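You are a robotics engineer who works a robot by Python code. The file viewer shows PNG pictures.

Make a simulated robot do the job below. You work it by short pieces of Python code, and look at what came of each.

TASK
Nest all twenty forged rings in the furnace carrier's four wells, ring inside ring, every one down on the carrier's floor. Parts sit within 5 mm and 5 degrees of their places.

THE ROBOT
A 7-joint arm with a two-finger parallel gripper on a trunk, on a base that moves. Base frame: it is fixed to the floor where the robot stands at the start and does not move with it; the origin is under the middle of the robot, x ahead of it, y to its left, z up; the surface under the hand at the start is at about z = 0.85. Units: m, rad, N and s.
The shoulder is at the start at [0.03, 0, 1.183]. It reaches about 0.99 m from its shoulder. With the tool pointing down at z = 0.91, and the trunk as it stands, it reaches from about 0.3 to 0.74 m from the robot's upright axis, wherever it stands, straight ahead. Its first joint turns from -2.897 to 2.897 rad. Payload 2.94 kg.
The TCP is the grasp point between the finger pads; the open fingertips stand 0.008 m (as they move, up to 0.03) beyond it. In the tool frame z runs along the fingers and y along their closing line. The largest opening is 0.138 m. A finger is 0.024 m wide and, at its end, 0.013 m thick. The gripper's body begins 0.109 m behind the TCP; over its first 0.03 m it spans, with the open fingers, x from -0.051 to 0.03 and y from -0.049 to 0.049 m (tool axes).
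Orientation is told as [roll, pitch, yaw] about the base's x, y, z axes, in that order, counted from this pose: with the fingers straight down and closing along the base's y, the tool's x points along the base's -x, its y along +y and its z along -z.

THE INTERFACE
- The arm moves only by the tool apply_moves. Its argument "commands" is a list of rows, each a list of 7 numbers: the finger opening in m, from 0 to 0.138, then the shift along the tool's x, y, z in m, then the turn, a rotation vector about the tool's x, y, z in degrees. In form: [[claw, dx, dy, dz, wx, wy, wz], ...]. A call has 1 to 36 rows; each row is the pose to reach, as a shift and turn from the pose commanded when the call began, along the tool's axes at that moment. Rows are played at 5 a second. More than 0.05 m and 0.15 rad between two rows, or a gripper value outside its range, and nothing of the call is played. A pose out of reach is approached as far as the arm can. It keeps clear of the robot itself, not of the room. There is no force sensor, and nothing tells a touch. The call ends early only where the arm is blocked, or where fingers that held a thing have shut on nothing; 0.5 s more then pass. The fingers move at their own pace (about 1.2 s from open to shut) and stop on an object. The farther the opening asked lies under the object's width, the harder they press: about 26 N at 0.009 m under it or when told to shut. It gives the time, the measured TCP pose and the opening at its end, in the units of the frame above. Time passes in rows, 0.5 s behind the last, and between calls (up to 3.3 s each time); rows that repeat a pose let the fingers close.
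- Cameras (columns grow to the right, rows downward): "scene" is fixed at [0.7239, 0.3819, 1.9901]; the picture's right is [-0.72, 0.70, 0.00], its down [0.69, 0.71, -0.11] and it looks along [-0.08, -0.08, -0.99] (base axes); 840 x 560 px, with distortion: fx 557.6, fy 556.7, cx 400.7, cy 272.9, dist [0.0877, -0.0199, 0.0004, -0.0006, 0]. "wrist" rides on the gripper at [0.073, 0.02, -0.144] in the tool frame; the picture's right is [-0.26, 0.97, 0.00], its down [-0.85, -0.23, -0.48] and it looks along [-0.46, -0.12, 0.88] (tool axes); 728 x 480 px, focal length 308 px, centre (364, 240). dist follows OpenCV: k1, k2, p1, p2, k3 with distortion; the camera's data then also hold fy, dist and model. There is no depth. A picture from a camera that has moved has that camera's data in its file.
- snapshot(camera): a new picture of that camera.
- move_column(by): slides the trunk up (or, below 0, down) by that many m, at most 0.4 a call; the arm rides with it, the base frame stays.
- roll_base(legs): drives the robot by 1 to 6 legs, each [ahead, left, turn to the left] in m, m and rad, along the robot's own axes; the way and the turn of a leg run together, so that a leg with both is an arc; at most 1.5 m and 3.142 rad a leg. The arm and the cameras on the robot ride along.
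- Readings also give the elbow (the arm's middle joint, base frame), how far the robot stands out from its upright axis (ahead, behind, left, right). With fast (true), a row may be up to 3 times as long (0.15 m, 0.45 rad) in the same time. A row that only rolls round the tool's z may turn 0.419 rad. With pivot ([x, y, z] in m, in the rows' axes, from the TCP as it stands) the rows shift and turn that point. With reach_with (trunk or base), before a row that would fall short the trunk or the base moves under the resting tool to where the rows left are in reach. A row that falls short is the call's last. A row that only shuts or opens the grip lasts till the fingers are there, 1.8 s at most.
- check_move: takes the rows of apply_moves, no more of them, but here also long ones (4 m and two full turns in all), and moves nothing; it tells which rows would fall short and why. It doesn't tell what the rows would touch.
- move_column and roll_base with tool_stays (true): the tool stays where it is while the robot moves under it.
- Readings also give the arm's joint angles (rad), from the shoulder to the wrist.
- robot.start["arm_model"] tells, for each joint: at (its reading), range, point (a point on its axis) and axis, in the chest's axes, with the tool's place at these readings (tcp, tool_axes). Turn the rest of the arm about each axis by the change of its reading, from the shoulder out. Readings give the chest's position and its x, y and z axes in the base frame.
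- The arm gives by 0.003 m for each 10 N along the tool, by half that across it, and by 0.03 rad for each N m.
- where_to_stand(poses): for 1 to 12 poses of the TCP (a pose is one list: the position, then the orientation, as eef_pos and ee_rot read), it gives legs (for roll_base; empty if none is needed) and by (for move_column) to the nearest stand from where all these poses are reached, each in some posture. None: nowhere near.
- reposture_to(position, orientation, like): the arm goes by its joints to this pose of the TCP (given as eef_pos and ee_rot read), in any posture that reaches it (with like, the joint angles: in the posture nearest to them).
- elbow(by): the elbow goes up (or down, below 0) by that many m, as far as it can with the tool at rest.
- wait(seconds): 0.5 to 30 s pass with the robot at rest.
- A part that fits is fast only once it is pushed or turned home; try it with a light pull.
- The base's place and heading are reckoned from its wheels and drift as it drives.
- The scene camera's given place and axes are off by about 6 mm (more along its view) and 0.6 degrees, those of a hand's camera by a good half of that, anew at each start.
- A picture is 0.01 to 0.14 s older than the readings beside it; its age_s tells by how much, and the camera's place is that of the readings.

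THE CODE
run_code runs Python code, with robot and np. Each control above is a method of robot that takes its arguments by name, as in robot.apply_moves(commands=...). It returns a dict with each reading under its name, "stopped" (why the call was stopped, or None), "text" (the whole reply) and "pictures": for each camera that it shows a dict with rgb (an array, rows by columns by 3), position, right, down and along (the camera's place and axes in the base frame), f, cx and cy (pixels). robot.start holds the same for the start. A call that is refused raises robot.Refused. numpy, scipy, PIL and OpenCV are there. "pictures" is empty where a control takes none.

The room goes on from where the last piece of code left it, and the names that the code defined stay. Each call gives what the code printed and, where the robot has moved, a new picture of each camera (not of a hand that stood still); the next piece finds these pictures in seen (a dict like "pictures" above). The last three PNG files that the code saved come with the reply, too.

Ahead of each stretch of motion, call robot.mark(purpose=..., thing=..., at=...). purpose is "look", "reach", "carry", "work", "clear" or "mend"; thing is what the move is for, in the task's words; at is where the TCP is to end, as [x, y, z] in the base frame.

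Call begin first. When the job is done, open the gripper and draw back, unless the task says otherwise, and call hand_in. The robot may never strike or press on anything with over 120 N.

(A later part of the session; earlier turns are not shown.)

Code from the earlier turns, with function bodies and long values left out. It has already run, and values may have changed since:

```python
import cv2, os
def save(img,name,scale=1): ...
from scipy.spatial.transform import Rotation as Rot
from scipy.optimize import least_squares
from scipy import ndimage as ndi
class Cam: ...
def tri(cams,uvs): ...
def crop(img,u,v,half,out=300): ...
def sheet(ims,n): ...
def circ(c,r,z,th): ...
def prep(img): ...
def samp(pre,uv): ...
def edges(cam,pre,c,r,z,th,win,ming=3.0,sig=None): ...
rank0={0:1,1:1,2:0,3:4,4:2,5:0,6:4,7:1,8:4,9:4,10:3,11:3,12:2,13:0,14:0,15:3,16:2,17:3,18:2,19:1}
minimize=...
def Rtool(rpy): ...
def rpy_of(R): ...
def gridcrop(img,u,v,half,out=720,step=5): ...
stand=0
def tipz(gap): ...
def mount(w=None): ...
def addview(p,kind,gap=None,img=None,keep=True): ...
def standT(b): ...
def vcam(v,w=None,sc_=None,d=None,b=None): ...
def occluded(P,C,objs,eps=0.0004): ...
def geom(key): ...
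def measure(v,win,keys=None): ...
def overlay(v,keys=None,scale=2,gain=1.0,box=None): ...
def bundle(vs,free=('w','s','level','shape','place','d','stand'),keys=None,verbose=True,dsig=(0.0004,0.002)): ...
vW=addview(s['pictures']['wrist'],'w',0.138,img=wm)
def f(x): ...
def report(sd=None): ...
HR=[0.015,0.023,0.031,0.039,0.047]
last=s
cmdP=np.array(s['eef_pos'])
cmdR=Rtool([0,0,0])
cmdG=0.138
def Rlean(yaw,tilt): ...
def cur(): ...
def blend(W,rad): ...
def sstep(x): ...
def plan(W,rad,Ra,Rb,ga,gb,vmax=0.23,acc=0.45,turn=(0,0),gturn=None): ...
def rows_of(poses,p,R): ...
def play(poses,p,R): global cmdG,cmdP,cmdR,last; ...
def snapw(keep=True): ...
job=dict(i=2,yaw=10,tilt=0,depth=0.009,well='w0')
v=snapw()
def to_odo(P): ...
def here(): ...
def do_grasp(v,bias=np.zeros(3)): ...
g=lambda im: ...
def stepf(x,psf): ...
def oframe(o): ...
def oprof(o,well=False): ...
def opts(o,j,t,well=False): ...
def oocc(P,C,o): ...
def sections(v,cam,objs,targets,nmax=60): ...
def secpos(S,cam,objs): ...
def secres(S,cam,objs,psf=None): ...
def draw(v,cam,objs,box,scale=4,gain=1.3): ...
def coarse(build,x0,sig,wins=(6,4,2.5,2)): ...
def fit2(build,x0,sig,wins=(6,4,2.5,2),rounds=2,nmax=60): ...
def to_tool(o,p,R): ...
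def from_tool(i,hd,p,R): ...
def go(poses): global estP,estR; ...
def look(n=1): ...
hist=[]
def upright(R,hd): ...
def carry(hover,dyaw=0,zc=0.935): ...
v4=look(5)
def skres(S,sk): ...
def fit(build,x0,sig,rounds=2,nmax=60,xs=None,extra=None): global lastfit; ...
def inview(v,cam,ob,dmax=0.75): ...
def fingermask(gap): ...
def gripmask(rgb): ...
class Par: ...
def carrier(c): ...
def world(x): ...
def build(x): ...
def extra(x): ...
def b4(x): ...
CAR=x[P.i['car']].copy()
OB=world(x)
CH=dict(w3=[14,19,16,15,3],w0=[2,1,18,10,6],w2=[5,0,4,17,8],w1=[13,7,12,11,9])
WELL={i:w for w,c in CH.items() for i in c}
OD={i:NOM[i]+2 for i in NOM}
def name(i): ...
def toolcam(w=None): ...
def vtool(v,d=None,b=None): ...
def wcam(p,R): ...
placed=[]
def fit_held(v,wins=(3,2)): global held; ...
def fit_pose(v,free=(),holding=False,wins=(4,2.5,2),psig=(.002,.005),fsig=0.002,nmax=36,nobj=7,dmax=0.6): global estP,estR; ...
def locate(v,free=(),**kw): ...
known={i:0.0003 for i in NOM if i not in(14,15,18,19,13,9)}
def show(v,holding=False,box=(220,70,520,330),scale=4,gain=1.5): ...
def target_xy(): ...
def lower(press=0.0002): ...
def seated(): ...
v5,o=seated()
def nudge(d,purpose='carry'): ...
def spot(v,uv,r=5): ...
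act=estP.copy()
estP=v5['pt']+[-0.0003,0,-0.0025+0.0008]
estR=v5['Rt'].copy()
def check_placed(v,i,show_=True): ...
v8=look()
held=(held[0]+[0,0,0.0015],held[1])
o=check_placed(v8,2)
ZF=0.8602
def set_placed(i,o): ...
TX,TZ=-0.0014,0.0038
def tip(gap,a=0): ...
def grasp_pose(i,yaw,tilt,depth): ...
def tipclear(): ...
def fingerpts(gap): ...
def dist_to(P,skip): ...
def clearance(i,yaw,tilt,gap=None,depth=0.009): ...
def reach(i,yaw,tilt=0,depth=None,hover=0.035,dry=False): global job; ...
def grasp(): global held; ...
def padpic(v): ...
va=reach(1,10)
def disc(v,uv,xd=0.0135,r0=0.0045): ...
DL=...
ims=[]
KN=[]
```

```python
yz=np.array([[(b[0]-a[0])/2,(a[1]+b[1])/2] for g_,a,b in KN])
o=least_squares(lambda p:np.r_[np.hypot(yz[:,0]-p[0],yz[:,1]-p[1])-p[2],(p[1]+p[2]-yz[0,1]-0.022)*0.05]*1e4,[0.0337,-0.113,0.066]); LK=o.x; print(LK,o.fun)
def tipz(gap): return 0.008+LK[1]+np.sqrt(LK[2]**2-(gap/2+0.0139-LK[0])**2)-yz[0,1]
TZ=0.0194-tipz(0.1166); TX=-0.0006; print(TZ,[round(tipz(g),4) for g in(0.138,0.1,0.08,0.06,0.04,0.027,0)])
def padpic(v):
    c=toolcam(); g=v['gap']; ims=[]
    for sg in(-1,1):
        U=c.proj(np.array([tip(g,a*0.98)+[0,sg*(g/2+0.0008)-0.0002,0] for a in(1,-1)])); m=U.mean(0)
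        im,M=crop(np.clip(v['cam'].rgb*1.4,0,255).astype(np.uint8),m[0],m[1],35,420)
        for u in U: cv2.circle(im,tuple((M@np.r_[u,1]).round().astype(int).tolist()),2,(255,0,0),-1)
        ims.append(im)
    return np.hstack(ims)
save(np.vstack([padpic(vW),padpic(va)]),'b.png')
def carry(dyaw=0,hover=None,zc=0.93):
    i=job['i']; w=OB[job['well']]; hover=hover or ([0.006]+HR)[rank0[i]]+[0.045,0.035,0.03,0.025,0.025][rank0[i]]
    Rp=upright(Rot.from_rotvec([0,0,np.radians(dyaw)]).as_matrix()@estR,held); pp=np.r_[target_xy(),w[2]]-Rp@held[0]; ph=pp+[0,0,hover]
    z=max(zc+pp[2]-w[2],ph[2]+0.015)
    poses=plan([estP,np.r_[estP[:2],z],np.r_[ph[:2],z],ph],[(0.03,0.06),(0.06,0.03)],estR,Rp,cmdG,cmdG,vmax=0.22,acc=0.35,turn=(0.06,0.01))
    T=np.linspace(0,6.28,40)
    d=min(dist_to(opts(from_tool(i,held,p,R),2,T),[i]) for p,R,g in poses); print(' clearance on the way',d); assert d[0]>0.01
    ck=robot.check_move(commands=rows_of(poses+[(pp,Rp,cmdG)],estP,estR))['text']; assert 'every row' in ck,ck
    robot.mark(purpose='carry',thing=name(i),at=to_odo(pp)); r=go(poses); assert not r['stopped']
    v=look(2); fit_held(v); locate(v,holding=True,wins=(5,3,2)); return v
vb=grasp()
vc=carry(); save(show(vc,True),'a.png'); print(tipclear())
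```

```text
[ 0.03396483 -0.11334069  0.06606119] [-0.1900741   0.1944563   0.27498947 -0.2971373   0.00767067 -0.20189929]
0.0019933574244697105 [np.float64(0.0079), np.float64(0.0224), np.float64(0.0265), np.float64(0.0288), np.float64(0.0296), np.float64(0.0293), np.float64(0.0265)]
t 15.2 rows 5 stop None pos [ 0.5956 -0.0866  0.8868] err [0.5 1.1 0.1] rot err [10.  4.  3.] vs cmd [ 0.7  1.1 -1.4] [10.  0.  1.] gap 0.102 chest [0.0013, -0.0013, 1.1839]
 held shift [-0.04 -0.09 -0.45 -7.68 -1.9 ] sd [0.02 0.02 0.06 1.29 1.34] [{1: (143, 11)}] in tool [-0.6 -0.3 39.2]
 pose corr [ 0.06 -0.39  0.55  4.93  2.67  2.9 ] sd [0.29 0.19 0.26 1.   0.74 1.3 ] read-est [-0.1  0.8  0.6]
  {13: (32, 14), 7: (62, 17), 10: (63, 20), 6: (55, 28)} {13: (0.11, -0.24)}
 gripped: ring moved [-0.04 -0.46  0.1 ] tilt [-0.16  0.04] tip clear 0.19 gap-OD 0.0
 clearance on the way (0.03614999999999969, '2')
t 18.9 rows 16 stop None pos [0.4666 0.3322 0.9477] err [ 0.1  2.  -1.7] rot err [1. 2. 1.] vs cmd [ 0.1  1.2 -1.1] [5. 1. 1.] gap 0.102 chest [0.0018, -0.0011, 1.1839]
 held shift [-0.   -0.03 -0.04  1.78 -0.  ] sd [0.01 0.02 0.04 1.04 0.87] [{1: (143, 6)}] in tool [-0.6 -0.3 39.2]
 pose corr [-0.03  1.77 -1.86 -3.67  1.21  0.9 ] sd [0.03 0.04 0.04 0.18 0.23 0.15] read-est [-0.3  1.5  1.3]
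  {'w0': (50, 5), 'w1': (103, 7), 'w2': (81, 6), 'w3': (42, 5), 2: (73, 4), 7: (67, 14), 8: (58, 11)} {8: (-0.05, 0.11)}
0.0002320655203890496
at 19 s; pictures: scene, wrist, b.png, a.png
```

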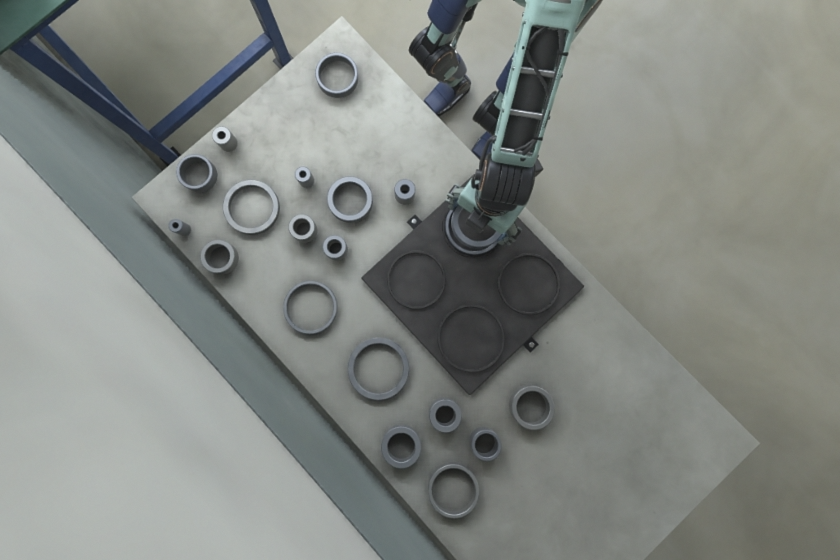

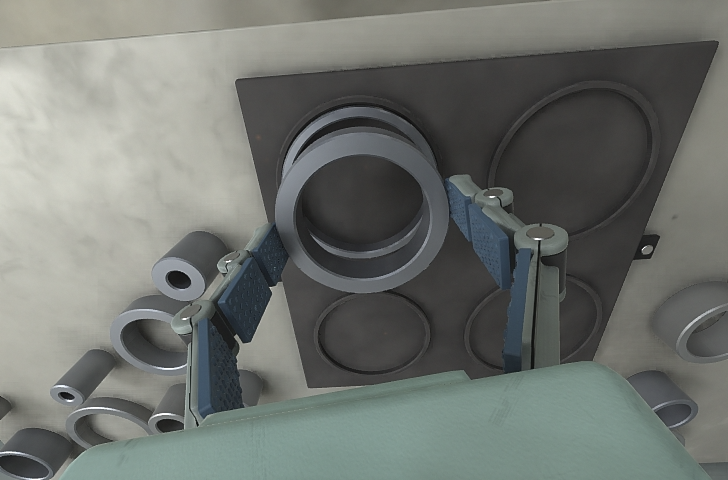

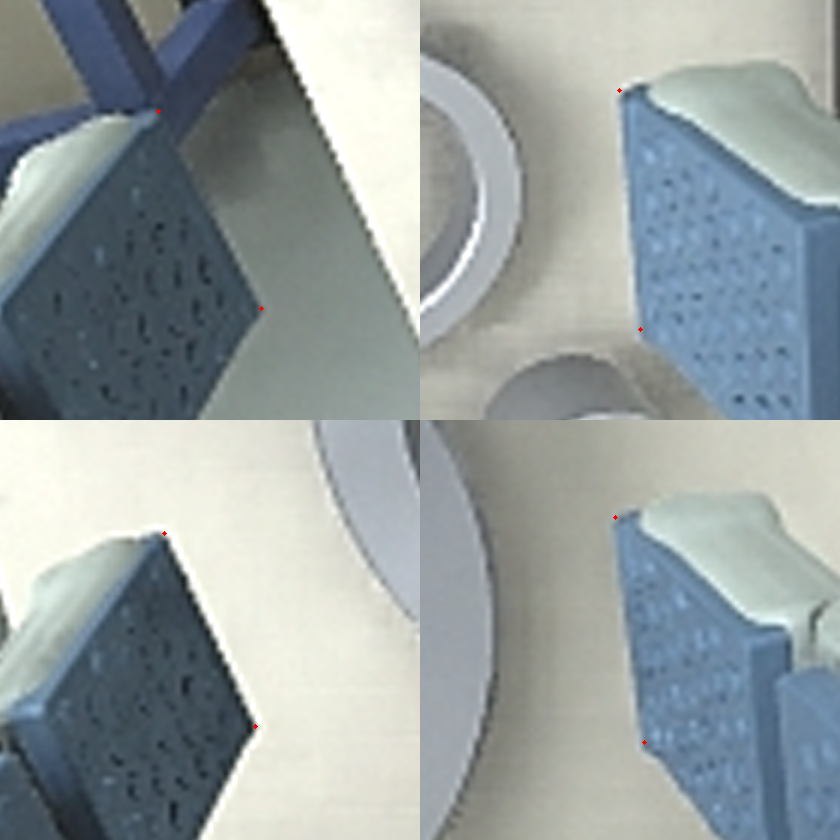

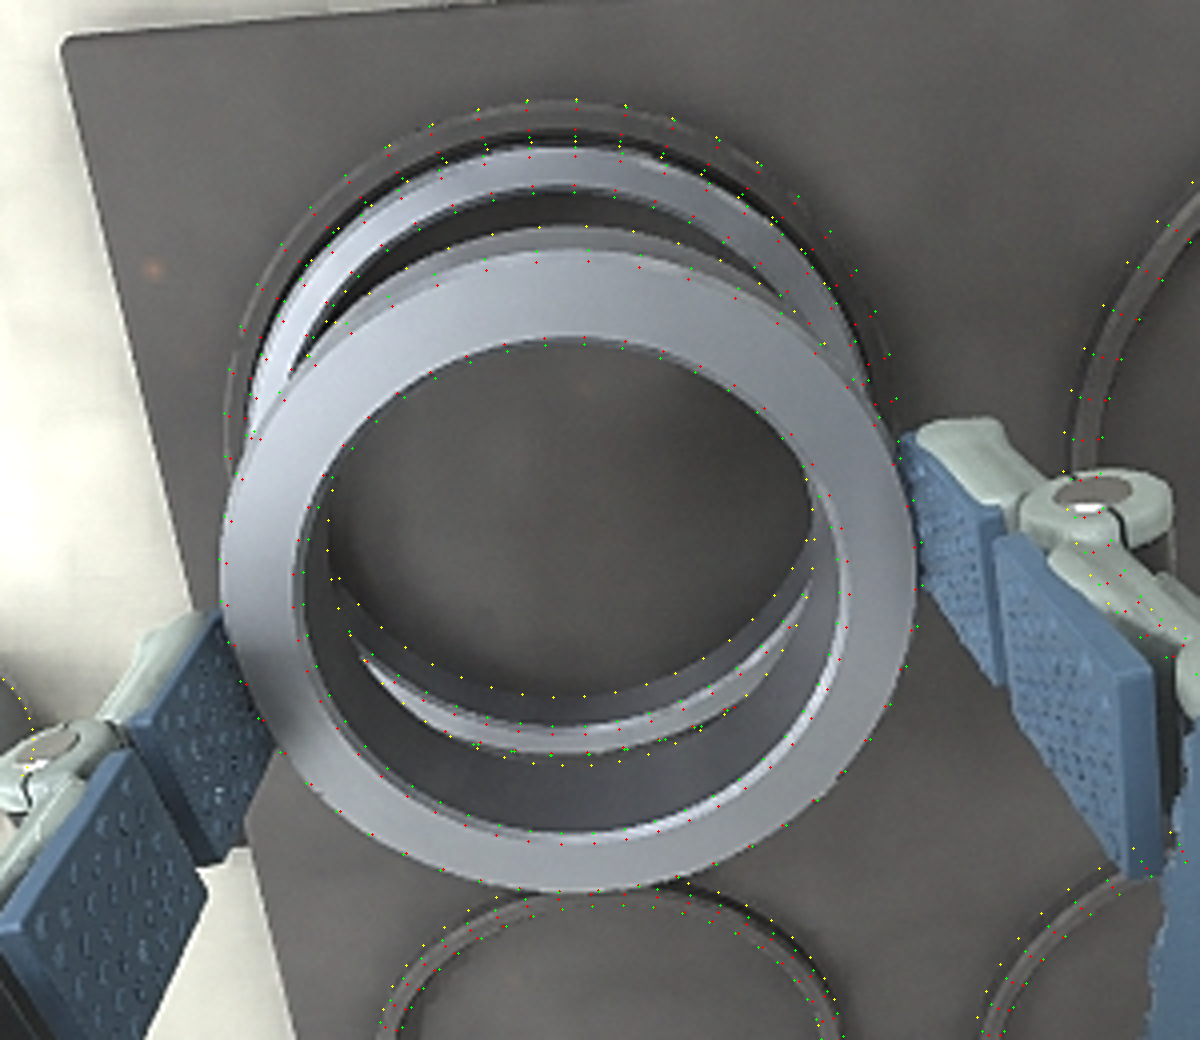

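```python
def release(o):
    global estP
    i=job['i']; g=OD[i]/1000+0.009; up=estP+[0,0,0.028]
    poses=[(estP.copy(),estR,g)]+plan([estP,up],[],estR,estR,g,g,acc=0.45)
    robot.mark(purpose='clear',thing=name(i),at=to_odo(up)); r=go(poses); assert not r['stopped']
    OB[i]=o.copy(); OB[i][2]=ZF; OB[i][3:5]=0; known[i]=0.0005
    if i not in placed: placed.append(i)
    for k in CH[WELL[i]]:
        if k in placed: known[k]=0.0004
    v=look(); locate(v,[i],fsig=0.0006); o=check_placed(v,i)
    assert abs(o[2]-ZF)<0.001 and abs(o[3:5]).max()<0.02
    return v
def put():
    global vd,ve
    r=lower(); assert not r['stopped']
    vd,o=seated()
    if o[2]-ZF>0.0016 or abs(o[3:5]).max()>0.025:
        save(show(vd,True),'a.png'); raise RuntimeError('not seated')
    ve=release(o); save(show(ve),'a.png')
put()
```

```text
lower by [  0.   -1.7 -48.2] turn [-2. -2. -0.] tip clear 0.2
t 20.5 rows 7 stop None pos [0.4667 0.3305 0.8997] err [0.2 0.2 0.4] rot err [ 5.  1. -0.] vs cmd [ 0.1  1.3 -0.9] [5. 1. 1.] gap 0.102 chest [0.0014, -0.0012, 1.1839]
 held shift [ 0.02  0.03 -0.09 -1.04  0.52] sd [0.02 0.02 0.05 0.99 1.06] [{1: (132, 6)}] in tool [-0.6 -0.2 39.3]
 pose corr [-0.71 -1.42  0.18 -0.55 -0.66 -0.16] sd [0.02 0.02 0.03 0.14 0.26 0.13] read-est [1.3 2.  1.2]
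  {'w0': (44, 6), 'w1': (51, 7), 'w2': (79, 5), 'w3': (39, 5), 2: (52, 4), 7: (83, 11), 8: (81, 8)} {2: (-0.6, -0.7)}
 ring off well [-0.24 -1.37 -0.05] off outer [-0.08 -0.74] tilt [-0.09 -0.01]
t 21.9 rows 4 stop None pos [0.4664 0.3294 0.9274] err [ 0.6  0.5 -0.1] rot err [ 5.  2. -0.] vs cmd [-0.2  0.2 -1.2] [5. 1. 1.] gap 0.1103 chest [0.0014, -0.0014, 1.1839]
 pose corr [-0.04 -0.49 -0.25 -0.09  0.02 -0.05] sd [0.03 0.03 0.03 0.18 0.25 0.14] read-est [-1.1  0.5  1.1]
  {'w0': (55, 5), 'w1': (79, 6), 'w2': (78, 7), 'w3': (35, 6), 2: (62, 4), 1: (97, 6), 8: (50, 11)} {}
 placed 1 off well [-0.23 -1.35 -0.1 ] tilt [-0.09 -0.07] sd [0.04 0.02 0.07 1.2  1.37] [{1: (140, 6)}]
at 22 s; pictures: scene, wrist, a.png
```

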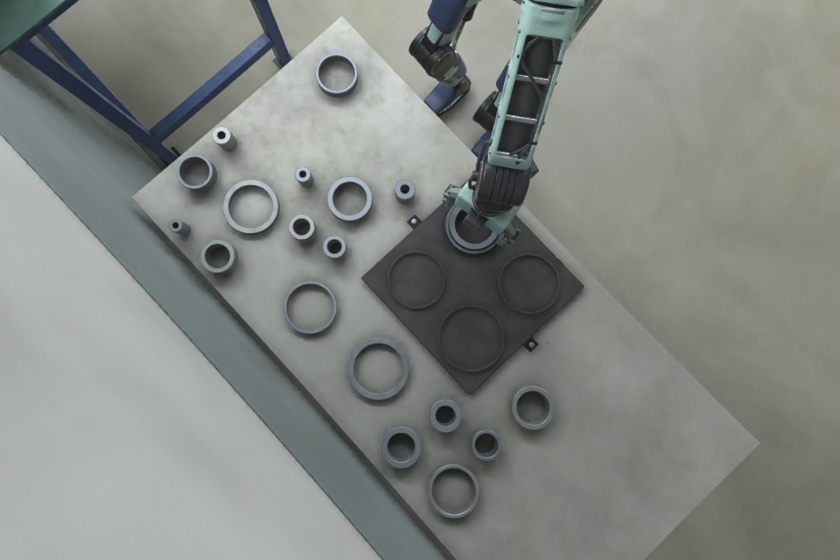

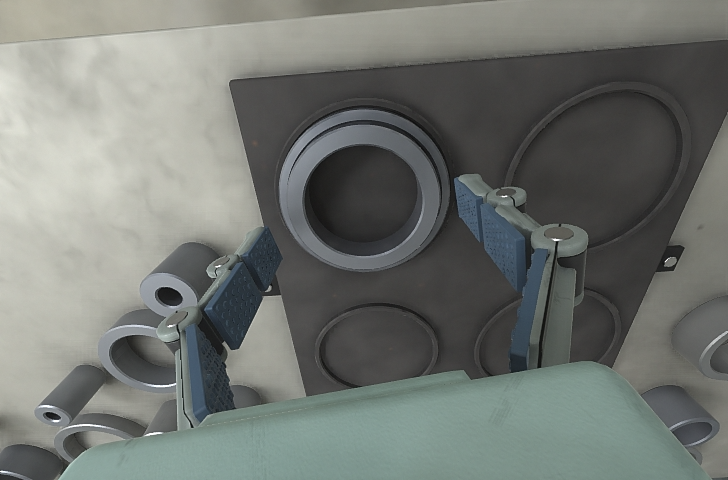

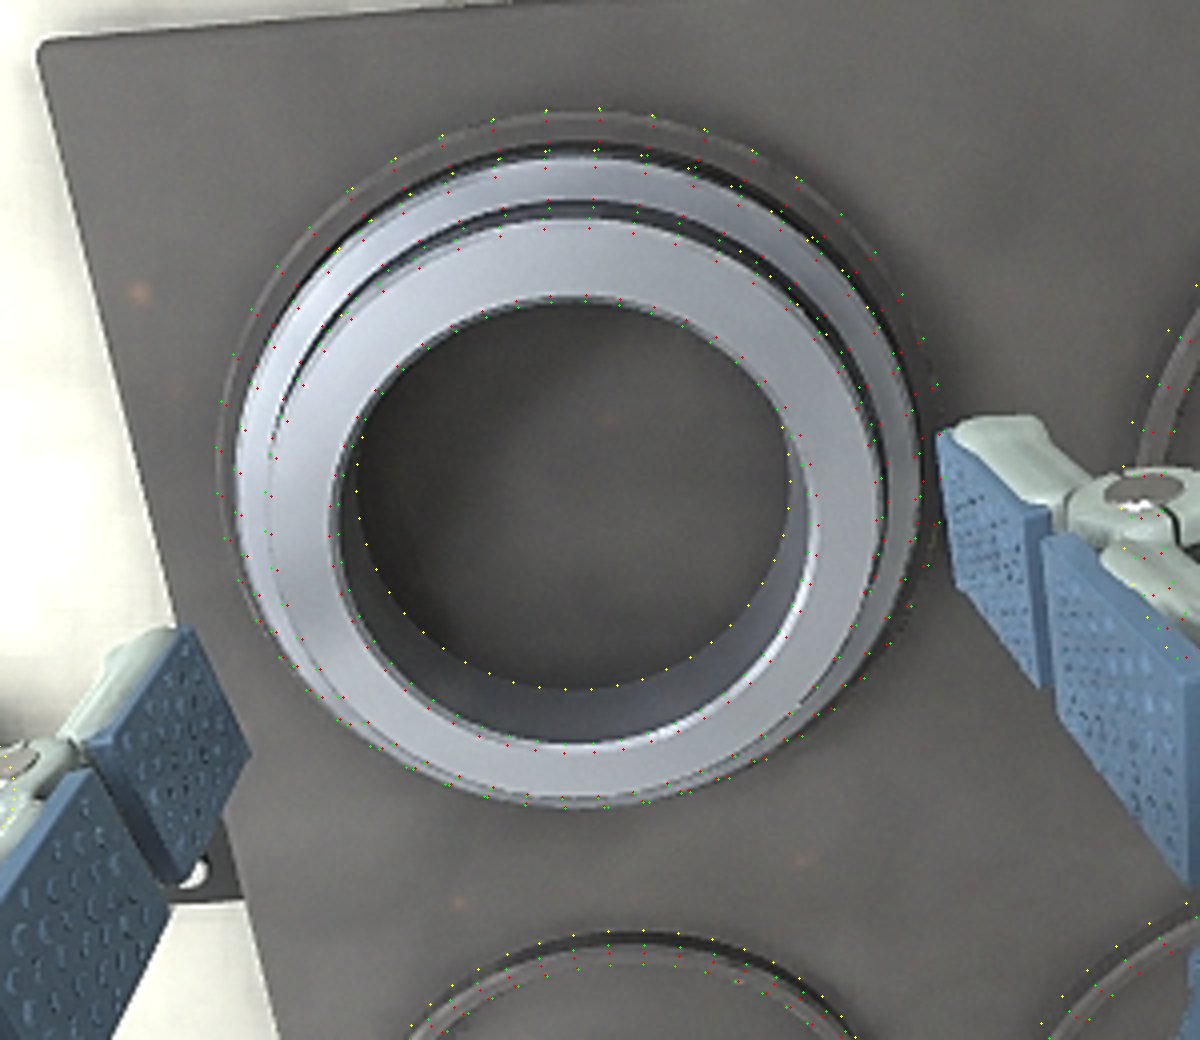

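```python
def histrep(n=12):
    for vv in hist[-n:]:
        p,R=vtool(vv); print(p.round(3),'vision-cmd',((p-vv['cmd'][0])*1000).round(1),(Rot.from_matrix(R@vv['cmd'][1].T).as_rotvec()*1000).round(1),'read-cmd',((vv['read'][0]-vv['cmd'][0])*1000).round(1),(Rot.from_matrix(vv['read'][1]@vv['cmd'][1].T).as_rotvec()*1000).round(1))
histrep()
print(np.abs(np.stack([ndi.map_coordinates(p,np.mgrid[0:480,0:728],order=3,prefilter=False) for p in vc['pre']],-1)-vc['cam'].rgb).max(-1)[5:-5,5:-5].max())
print(last['text'])
```

```text
[0.468 0.329 0.939] vision-cmd [-0.8 -0.8 -1.3] [0.2 0.1 2.6] read-cmd [-0.9  0.6  0.1] [1.2 2.5 2.7]
[0.467 0.33  0.886] vision-cmd [-0.5 -0.8  1.3] [0.8 0.1 2.8] read-cmd [-2.   0.3  1.3] [1.9 1.5 4.1]
[0.467 0.33  0.886] vision-cmd [-0.5 -0.9  1.3] [0.9 0.1 2.8] read-cmd [-2.   0.3  1.3] [1.9 1.5 4.1]
[0.467 0.33  0.886] vision-cmd [-0.1 -0.8  3.8] [0.8 0.6 3.2] read-cmd [-1.7  0.4  3.7] [2. 2. 4.]
[0.467 0.331 0.885] vision-cmd [-0.5 -0.6 -0.6] [0.9 1.  3.1] read-cmd [-2.   0.5 -0.7] [2.1 2.3 4. ]
[ 0.593 -0.088  0.921] vision-cmd [ 0.1  0.  -1.5] [-1.  -3.7 -2.4] read-cmd [0.6 1.5 1.2] [ 0.9 -2.1 -0.7]
[ 0.595 -0.088  0.887] vision-cmd [ 0.2 -0.4 -1. ] [ 4.  -1.1  0.5] read-cmd [ 0.1  0.3 -0.4] [ 5.1 -0.2  2. ]
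[0.466 0.332 0.948] vision-cmd [-0.1  1.  -1.3] [0.3 0.2 1.4] read-cmd [-0.3  2.5 -0. ] [1.7 1.5 1.5]
[0.466 0.329 0.899] vision-cmd [-0.8 -0.4 -1.1] [-0.3 -0.5  1.2] read-cmd [0.6 1.7 0.1] [0.9 1.  0.7]
[0.466 0.328 0.927] vision-cmd [-0.8 -0.9 -1.4] [-0.3 -0.5  1.2] read-cmd [-2.  -0.4 -0.2] [0.6 0.4 2.1]
3.0000000000000284
time_s: 21.9
eef_pos: [0.4664, 0.3294, 0.9274]
ee_rot: [0.011, 0.001, 0.178]
finger_gap: 0.1103
joint angles: [-0.649, 0.761, -0.009, 1.588, 0.019, 0.789, 0.452]
elbow: [0.2483, 0.1639, 1.4202]
joints allow a turn about the tool's z of: [3.142, -4.189]
trunk travel left (down, up): [-0.404, 0.05]
robot x, y, heading: [-0.0031, -0.0023, 0.003]
stands out: [0.52, 0.283, 0.408, 0.283]
chest position: [0.0014, -0.0014, 1.1839]
chest axes: [[1.0, 0.0, 0.0], [0.0, 1.0, 0.0], [0.0, 0.0, 1.0]]
at 22 s; pictures: none, as the robot has not moved
```

```python
def mass(i): o=OB[i]; return np.pi*(o[5]**2-o[6]**2)*o[7]*7850
def outer_xy():
    i=job['i']; w=job['well']; n=CH[w].index(i)
    return OB[w][:2].copy() if n==0 else OB[CH[w][n-1]][:2].copy()
def target_xy():
    c=outer_xy(); d=OB[job['well']][:2]-c; n=np.linalg.norm(d)
    return c+d*min(1,0.0003/max(n,1e-9))
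def carry(dyaw=0,zc=0.93):
    i=job['i']; w=OB[job['well']]; hover=([0.006]+HR)[rank0[i]]+0.011
    Rp=upright(Rot.from_rotvec([0,0,np.radians(dyaw)]).as_matrix()@estR,held); pp=np.r_[target_xy(),w[2]]-Rp@held[0]; ph=pp+[0,0,hover]
    z=max(zc+pp[2]-w[2],ph[2]+0.035); dn=z-ph[2]
    poses=plan([estP,np.r_[estP[:2],z],np.r_[ph[:2],z],ph],[(0.03,0.06),(0.06,dn-0.016)],estR,Rp,cmdG,cmdG,vmax=0.22,acc=0.3,turn=(0.06,0.02))
    T=np.linspace(0,6.28,40)
    d=min(dist_to(opts(from_tool(i,held,p,R),2,T),[i]) for p,R,g in poses); print(' clearance on the way',d); assert d[0]>0.008
    ck=robot.check_move(commands=rows_of(poses+[(pp,Rp,cmdG)],estP,estR))['text']; assert 'every row' in ck,ck
    robot.mark(purpose='carry',thing=name(i),at=to_odo(pp)); r=go(poses); assert not r['stopped']
    v=look(2); fit_held(v); locate(v,holding=True,wins=(5,3,2)); return v
def lower(press=0.0002):
    i=job['i']; w=OB[job['well']]; Rp=upright(estR,held); tc=tipclear()
    dz=max(-press,-tc+0.0001)
    pp=np.r_[target_xy(),w[2]+dz]-Rp@held[0]; ent=([0.006]+HR)[rank0[i]]-dz
    H=estP[2]-pp[2]; u=np.linspace(H,0,300); du=H/299
    vv=np.where(u>ent-0.004,0.02,0.06); vv[0]=vv[-1]=0
    for k in range(1,300): vv[k]=min(vv[k],np.sqrt(vv[k-1]**2+2*0.3*du))
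    for k in range(298,-1,-1): vv[k]=min(vv[k],np.sqrt(vv[k+1]**2+2*0.14*du))
    t=np.r_[0,np.cumsum(2*du/(vv[1:]+vv[:-1]))]; n=int(np.ceil(t[-1]/0.2)); rv=Rot.from_matrix(estR.T@Rp).as_rotvec(); poses=[]
    for tk in np.linspace(0,t[-1],n+1)[1:]:
        h=np.interp(tk,t,u); f=sstep((H-h)/((H-ent)*0.6))
        poses.append((np.r_[estP[:2]+(pp-estP)[:2]*f,pp[2]+h],estR@Rot.from_rotvec(rv*f).as_matrix(),cmdG))
    print(' lower by',((pp-estP)*1000).round(1),'turn',(rv*1000).round(0),'tip clear %.1f'%(tc*1000))
    robot.mark(purpose='carry',thing=name(i),at=to_odo(pp))
    return go(poses)
def wrist_r(i,yaw,tilt,base=None):
    p,R=grasp_pose(i,yaw,tilt,0.008); w=p-R[:,2]*0.272
    return round(float(np.linalg.norm(np.array(to_odo(w))[:2]-(last['chest position'][:2] if base is None else np.array(base)))),3)
print([(y,clearance(5,y,10),wrist_r(5,y,10)) for y in(-20,-10,0,10,20,30)])
```

```text
[(-20, (24, '4'), 0.719), (-10, (12, '4'), 0.717), (0, (6, '4'), 0.717), (10, (3, '10'), 0.717), (20, (4, '4'), 0.72), (30, (3, '10'), 0.724)]
at 22 s; pictures: none, as the robot has not moved
```

```python
va=reach(5,-22,10); save(show(va),'b.png')
vb=grasp(); assert abs(last['finger_gap']*1000-OD[job['i']])<1.5
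vc=carry(32); save(show(vc,True),'a.png'); histrep(4)
```

```text
clearance at grasp (27, '4') on the way (0.031059356345509062, '1')
t 25.4 rows 15 stop None pos [ 0.7671 -0.012   0.9109] err [ 2.   1.6 -0.8] rot err [2. 1. 3.] vs cmd [ 1.6  1.1 -1.9] [2. 0. 5.] gap 0.1237 chest [0.0014, -0.0013, 1.1839]
 pose corr [ 2.18  1.01 -1.5   1.3   0.78  3.21] sd [0.11 0.11 0.05 0.47 0.57 0.87] read-est [-1.6  1.9  2.8]
  {5: (106, 12), 4: (54, 12), 12: (49, 10), 10: (43, 6), 3: (87, 9), 9: (58, 46)} {12: (-0.16, -0.03), 4: (-0.19, 0.03), 9: (-0.1, 0.35), 3: (0.15, 0.1)}
t 27.1 rows 5 stop None pos [ 0.7634 -0.0131  0.8799] err [-1.7  0.4  3.2] rot err [ 6. -4. -7.] vs cmd [0.  1.  0.6] [ 7. -4. -2.] gap 0.1119 chest [0.0013, -0.0012, 1.1839]
 held shift [ 1.11 -0.52 -2.36 -3.72  2.04] sd [0.02 0.02 0.05 0.96 0.93] [{5: (146, 12)}] in tool [ 3.3 -0.1 31.1]
 pose corr [-1.68 -0.68  2.36  4.38 -0.81 -4.15] sd [0.12 0.12 0.08 0.42 0.64 0.91] read-est [-0.7  2.1  2.8]
  {4: (42, 18), 10: (47, 11), 3: (85, 11)} {3: (0.14, 0.03)}
 gripped: ring moved [-0.57 -1.13 -0.  ] tilt [0.04 0.07] tip clear 2.40 gap-OD -0.1
 clearance on the way (0.012199999999999994, 'w2')
t 31.7 rows 21 stop None pos [0.4673 0.492  0.9045] err [ 0.2  2.1 -3.9] rot err [-2. -3.  1.] vs cmd [ 0.2  1.7 -1.6] [ 4. -4.  1.] gap 0.1119 chest [0.0017, -0.0011, 1.1832]
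 held shift [-0.01 -0.01 -0.04 -0.47 -2.12] sd [0.02 0.01 0.04 0.58 0.58] [{5: (143, 4)}] in tool [ 3.3 -0.2 31.1]
 pose corr [-0.59  0.62 -3.58 -4.56 -2.55 -0.09] sd [0.02 0.02 0.04 0.17 0.21 0.12] read-est [-0.8  2.1 -0.4]
  {'w0': (40, 8), 'w1': (35, 15), 'w2': (46, 5), 'w3': (106, 5), 2: (33, 7), 1: (81, 7), 16: (46, 6)} {16: (0.33, 0.2)}
[0.466 0.328 0.927] vision-cmd [-0.8 -0.9 -1.4] [-0.3 -0.5  1.2] read-cmd [-2.  -0.4 -0.2] [0.6 0.4 2.1]
[ 0.767 -0.013  0.91 ] vision-cmd [ 1.8  0.5 -2.6] [0.9 0.3 4.4] read-cmd [0.2 2.4 0.2] [0.4 0.2 4.6]
[ 0.763 -0.014  0.879] vision-cmd [ 0.1 -0.2 -0.3] [ 5.3 -0.5  0.3] read-cmd [-0.6  2.   2.6] [ 6.5 -0.8  1.3]
[0.466 0.491 0.905] vision-cmd [-0.6  0.2 -1.3] [ 0.8 -3.1  0.2] read-cmd [-1.5  2.4 -1.7] [ 2.3 -2.1  1.3]
at 32 s; pictures: scene, wrist, b.png, a.png
```

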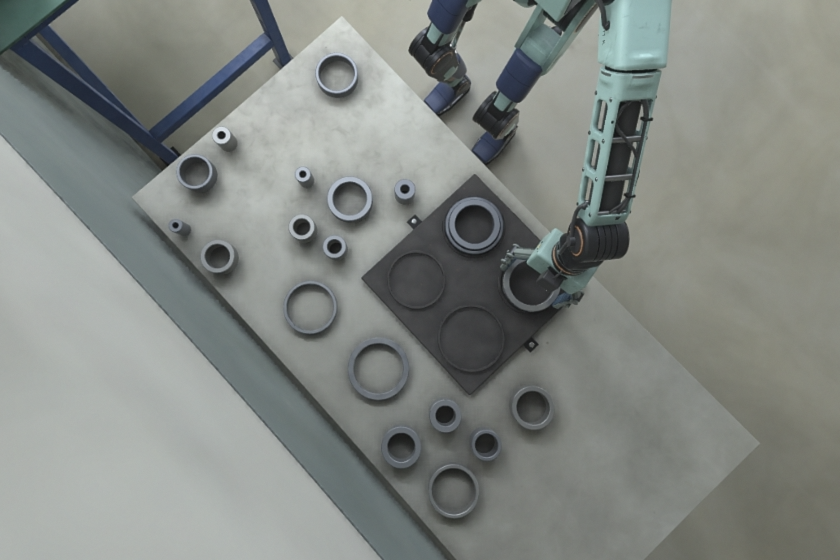

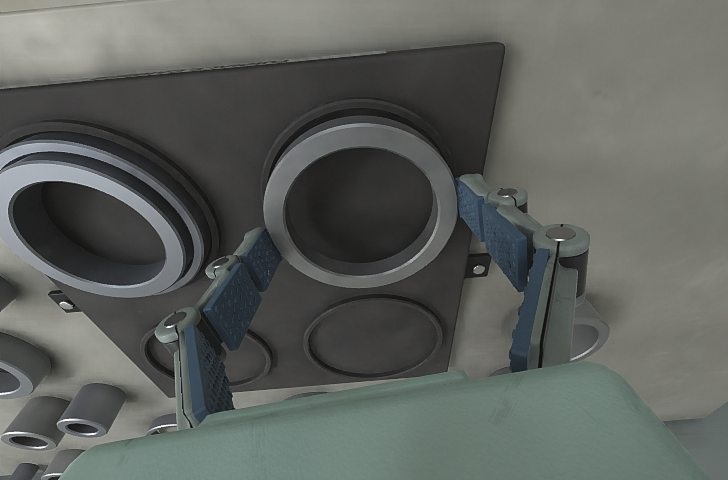

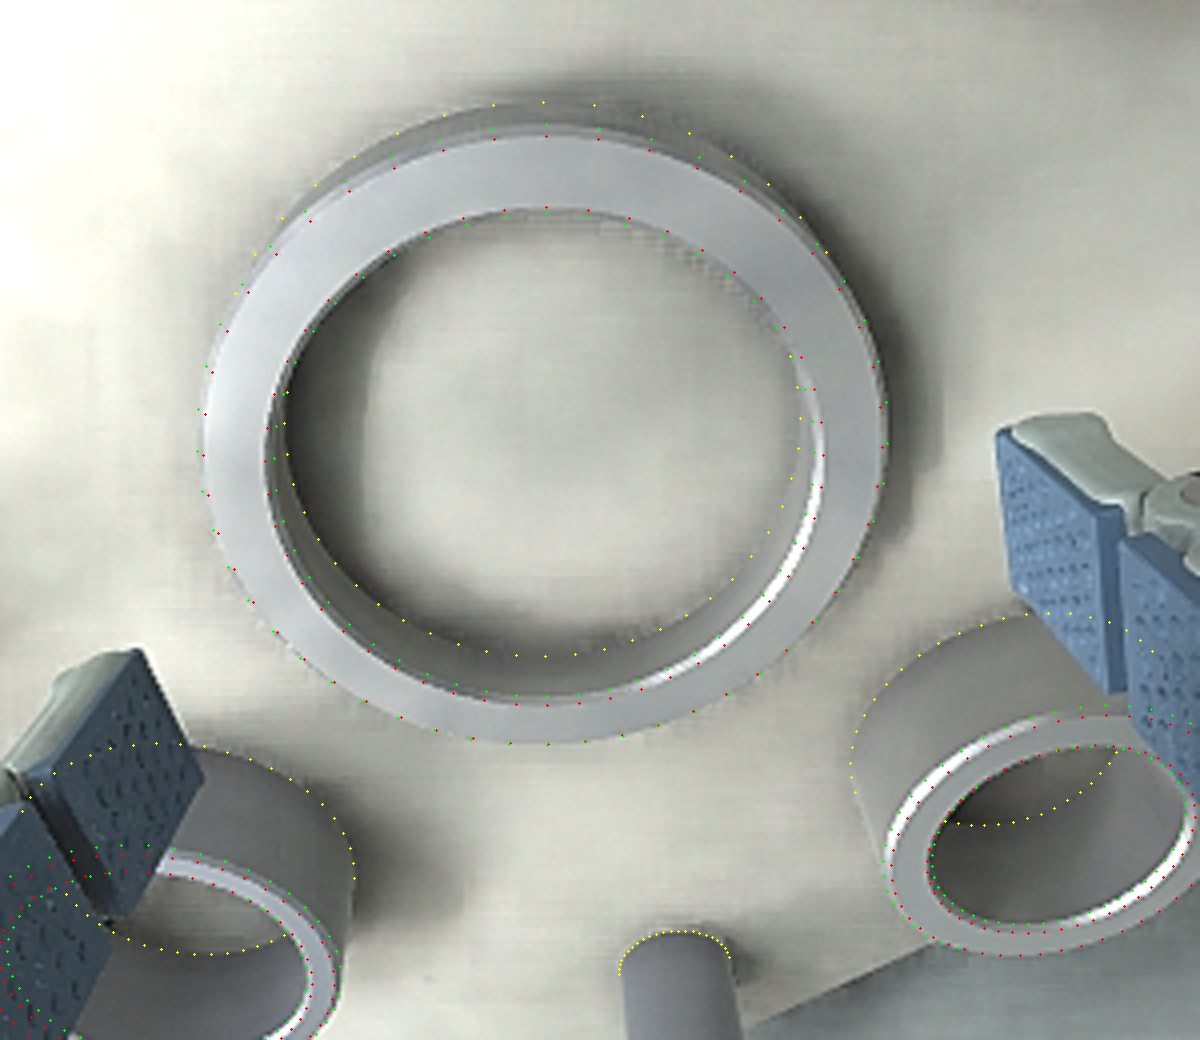

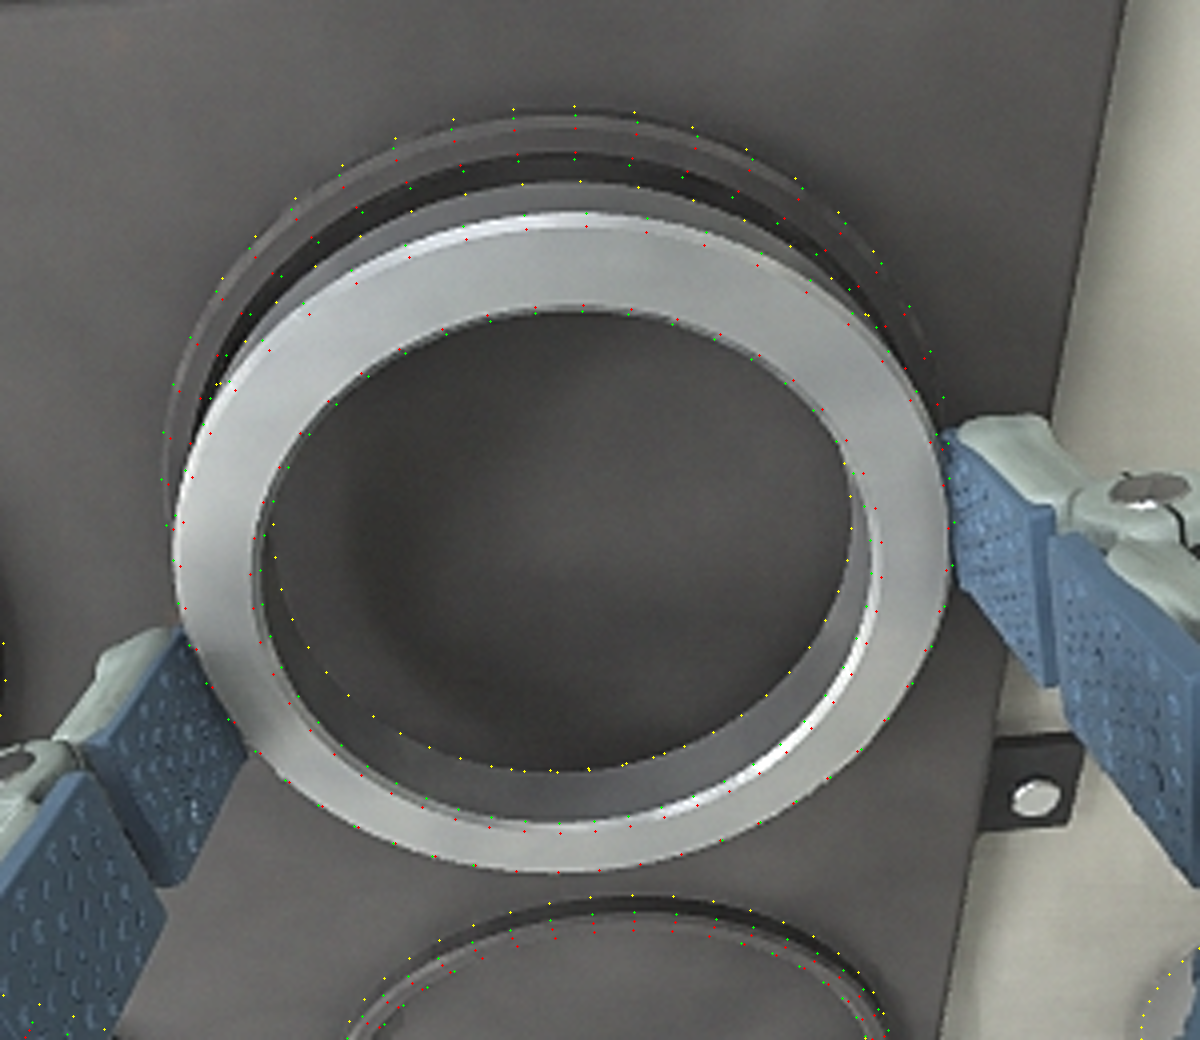

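```python
vc=look(2); fit_held(vc); locate(vc,holding=True); histrep(2)
```

```text
held shift [ 0.    0.   -0.01  0.03 -0.31] sd [0.02 0.01 0.03 0.56 0.57] [{5: (143, 4)}] in tool [ 3.3 -0.2 31.1]
 pose corr [ 0.    0.    0.01  0.02  0.02 -0.01] sd [0.02 0.02 0.04 0.15 0.21 0.12] read-est [-0.8  2.1 -0.4]
  {'w0': (40, 7), 'w1': (35, 16), 'w2': (47, 5), 'w3': (105, 5), 2: (33, 7), 1: (81, 7), 16: (45, 6)} {}
[0.466 0.491 0.905] vision-cmd [-0.6  0.2 -1.3] [ 0.8 -3.1  0.2] read-cmd [-1.5  2.4 -1.7] [ 2.3 -2.1  1.3]
[0.466 0.491 0.905] vision-cmd [-0.6  0.2 -1.3] [ 0.8 -3.   0.2] read-cmd [-1.5  2.4 -1.7] [ 2.3 -2.1  1.3]
at 32 s; pictures: none, as the robot has not moved
```

```python
last=robot.wait(seconds=0.6); print(last['time_s'],last['eef_pos'],last['chest position'])
vc=look(2); fit_held(vc); locate(vc,holding=True); histrep(2)
```

```text
32.3 [0.4672, 0.4919, 0.9047] [0.0017, -0.0011, 1.1832]
 held shift [-0.    0.    0.   -0.01  0.02] sd [0.02 0.01 0.04 0.57 0.58] [{5: (143, 4)}] in tool [ 3.3 -0.2 31.1]
 pose corr [-0.1  -0.06  0.1   0.05 -0.27  0.16] sd [0.02 0.02 0.04 0.15 0.21 0.11] read-est [-0.8  2.1 -0.3]
  {'w0': (40, 6), 'w1': (35, 17), 'w2': (46, 5), 'w3': (106, 6), 2: (33, 7), 1: (81, 7), 16: (45, 5)} {}
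[0.466 0.491 0.905] vision-cmd [-0.6  0.2 -1.3] [ 0.8 -3.   0.2] read-cmd [-1.5  2.4 -1.7] [ 2.3 -2.1  1.3]
[0.466 0.49  0.905] vision-cmd [-0.7  0.2 -1.2] [ 0.8 -3.3  0.3] read-cmd [-1.5  2.3 -1.4] [ 2.2 -2.2  1.4]
at 32 s; pictures: scene, wrist
```

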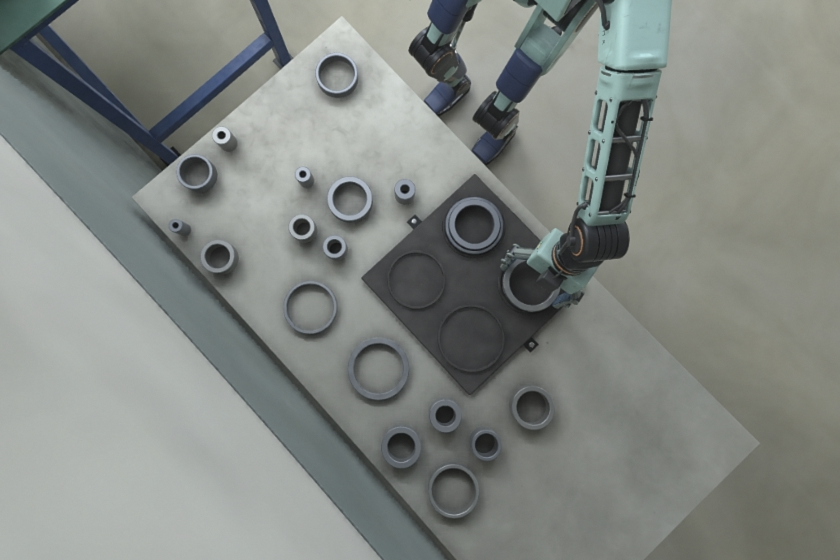

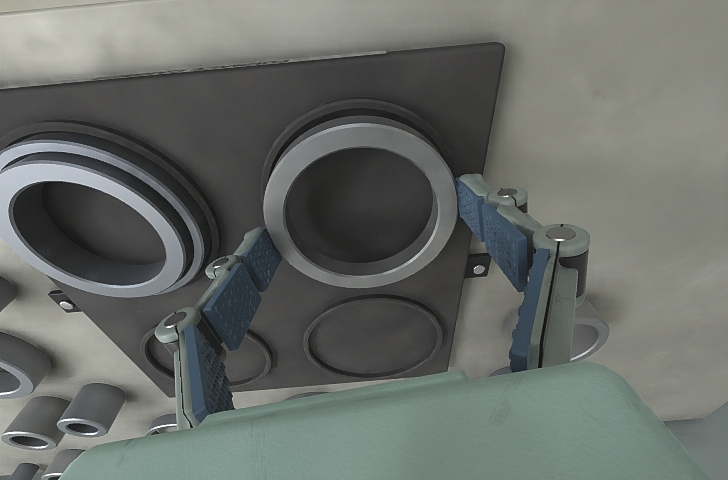

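```python
OFF=[]  # (cmdP,cmdR,base xy,stand,offset,sigma)
baseXY=np.zeros(2); NST=5
def feats(cp,cR,bxy,st):
    d=cp[:2]-bxy-[0.6,0.1]; a=cR[:,2]; F=np.zeros((3,15+4*NST))
    for k in range(3): F[k,5*k:5*k+5]=[2,d[0]*3,d[1]*3,a[0]*2.5,a[1]*2.5]
    if st>0:
        c=15+4*st; F[0,c]=30;F[1,c+1]=30;F[2,c+2]=2; F[0,c+3]=-d[1]*40;F[1,c+3]=d[0]*40
    return F
def note_off(v,sig): OFF.append((v['cmd'][0],v['cmd'][1],baseXY.copy(),stand,(vtool(v)[0]-v['cmd'][0])*1000,np.broadcast_to(sig,3)))
for vv,sg in zip(hist,[.9,[.5,.5,99],99,99,.35,.9,.4,.9,[.6,.6,.6],.35,.9,.4,.8]): note_off(vv,sg)
def expect():
    global estP
    F=np.vstack([feats(*o[:4])/o[5][:,None] for o in OFF]); y=np.concatenate([o[4]/o[5] for o in OFF])
    w=np.linalg.solve(F.T@F+np.eye(F.shape[1]),F.T@y); pr=feats(cmdP,cmdR,baseXY,stand)@w
    d=np.clip((pr-(estP-cmdP)*1000)*0.7,-1.8,1.8); print(' expect shift',d.round(2)); estP=estP+d/1000
def put():
    global vd,ve
    expect(); r=lower(); assert not r['stopped']
    vd,o=seated()
    if o[2]-ZF>0.0022 or abs(o[3:5]).max()>0.025:
        save(show(vd,True),'a.png'); raise RuntimeError('not seated')
    note_off(vd,[.5,.5,3])
    ve=release(o); note_off(ve,.45); save(show(ve),'a.png')
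def seated():
    v=look(); fit_held(v)
    for k in CH[job['well']]:
        if k in placed: known[k]=0.0005
    locate(v,holding=True,wins=(3,2))
    o=from_tool(job['i'],held,estP,estR); w=OB[job['well']]
    print(' ring off well',((o[:3]-w[:3])*1000).round(2),'off outer',((o[:2]-outer_xy())*1000).round(2),'tilt',np.degrees(o[3:5]).round(2))
    return v,o
put(); histrep(3)
print([(y,clearance(0,y,0)) for y in(-10,0,10,20)])
```

```text
expect shift [-0.01 -0.41  0.12]
 lower by [  0.7  -0.1 -13.8] turn [-6.  4.  1.] tip clear 2.5
t 33.4 rows 4 stop None pos [0.4675 0.4916 0.893 ] err [0.4 1.7 1.8] rot err [ 3.  1. -0.] vs cmd [-0.3  1.5  0.7] [ 3. -2.  0.] gap 0.1119 chest [0.0016, -0.0012, 1.1832]
 held shift [ 0.   -0.   -0.02  0.13 -0.72] sd [0.02 0.01 0.04 0.63 0.66] [{5: (133, 5)}] in tool [ 3.3 -0.2 31.1]
 pose corr [-0.12  0.24  0.47  0.48  1.22 -0.  ] sd [0.02 0.02 0.04 0.14 0.25 0.12] read-est [0.5 1.5 1.3]
  {'w0': (34, 6), 'w1': (38, 5), 'w2': (47, 6), 'w3': (71, 7), 2: (26, 6), 1: (69, 7), 16: (44, 6)} {}
 ring off well [-0.14  0.26  0.25] off outer [-0.14  0.26] tilt [0.04 0.03]
t 34.8 rows 4 stop None pos [0.4683 0.4913 0.9201] err [1.3 1.2 0.4] rot err [ 1. -0. -0.] vs cmd [ 0.4  1.2 -0.2] [ 3. -2.  0.] gap 0.1204 chest [0.0013, -0.0014, 1.1832]
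 pose corr [ 0.17  0.14 -0.02  0.02 -0.46  0.72] sd [0.02 0.03 0.04 0.27 0.22 0.12] read-est [ 1.2  2.8 -0. ]
  {'w0': (46, 7), 'w1': (45, 23), 'w2': (56, 6), 'w3': (107, 6), 2: (41, 7), 5: (98, 6), 16: (33, 9)} {}
 placed 5 off well [-0.19  0.2   0.08] tilt [-0.04 -0.  ] sd [0.03 0.01 0.05 0.81 0.83] [{5: (141, 5)}]
[0.466 0.49  0.905] vision-cmd [-0.7  0.2 -1.2] [ 0.8 -3.3  0.3] read-cmd [-1.5  2.3 -1.4] [ 2.2 -2.2  1.4]
[0.467 0.49  0.892] vision-cmd [-0.8  0.  -0.6] [ 1.3 -2.1  0.3] read-cmd [-0.3  1.5  0.7] [ 2.6 -2.9  1.6]
[0.467 0.49  0.92 ] vision-cmd [-0.7  0.1 -0.6] [ 1.3 -2.6  1. ] read-cmd [ 0.5  2.9 -0.6] [ 2.2 -0.7  2.3]
[(-10, (147, '7')), (0, (153, '7')), (10, (162, '7')), (20, (173, '7'))]
at 35 s; pictures: scene, wrist, a.png
```

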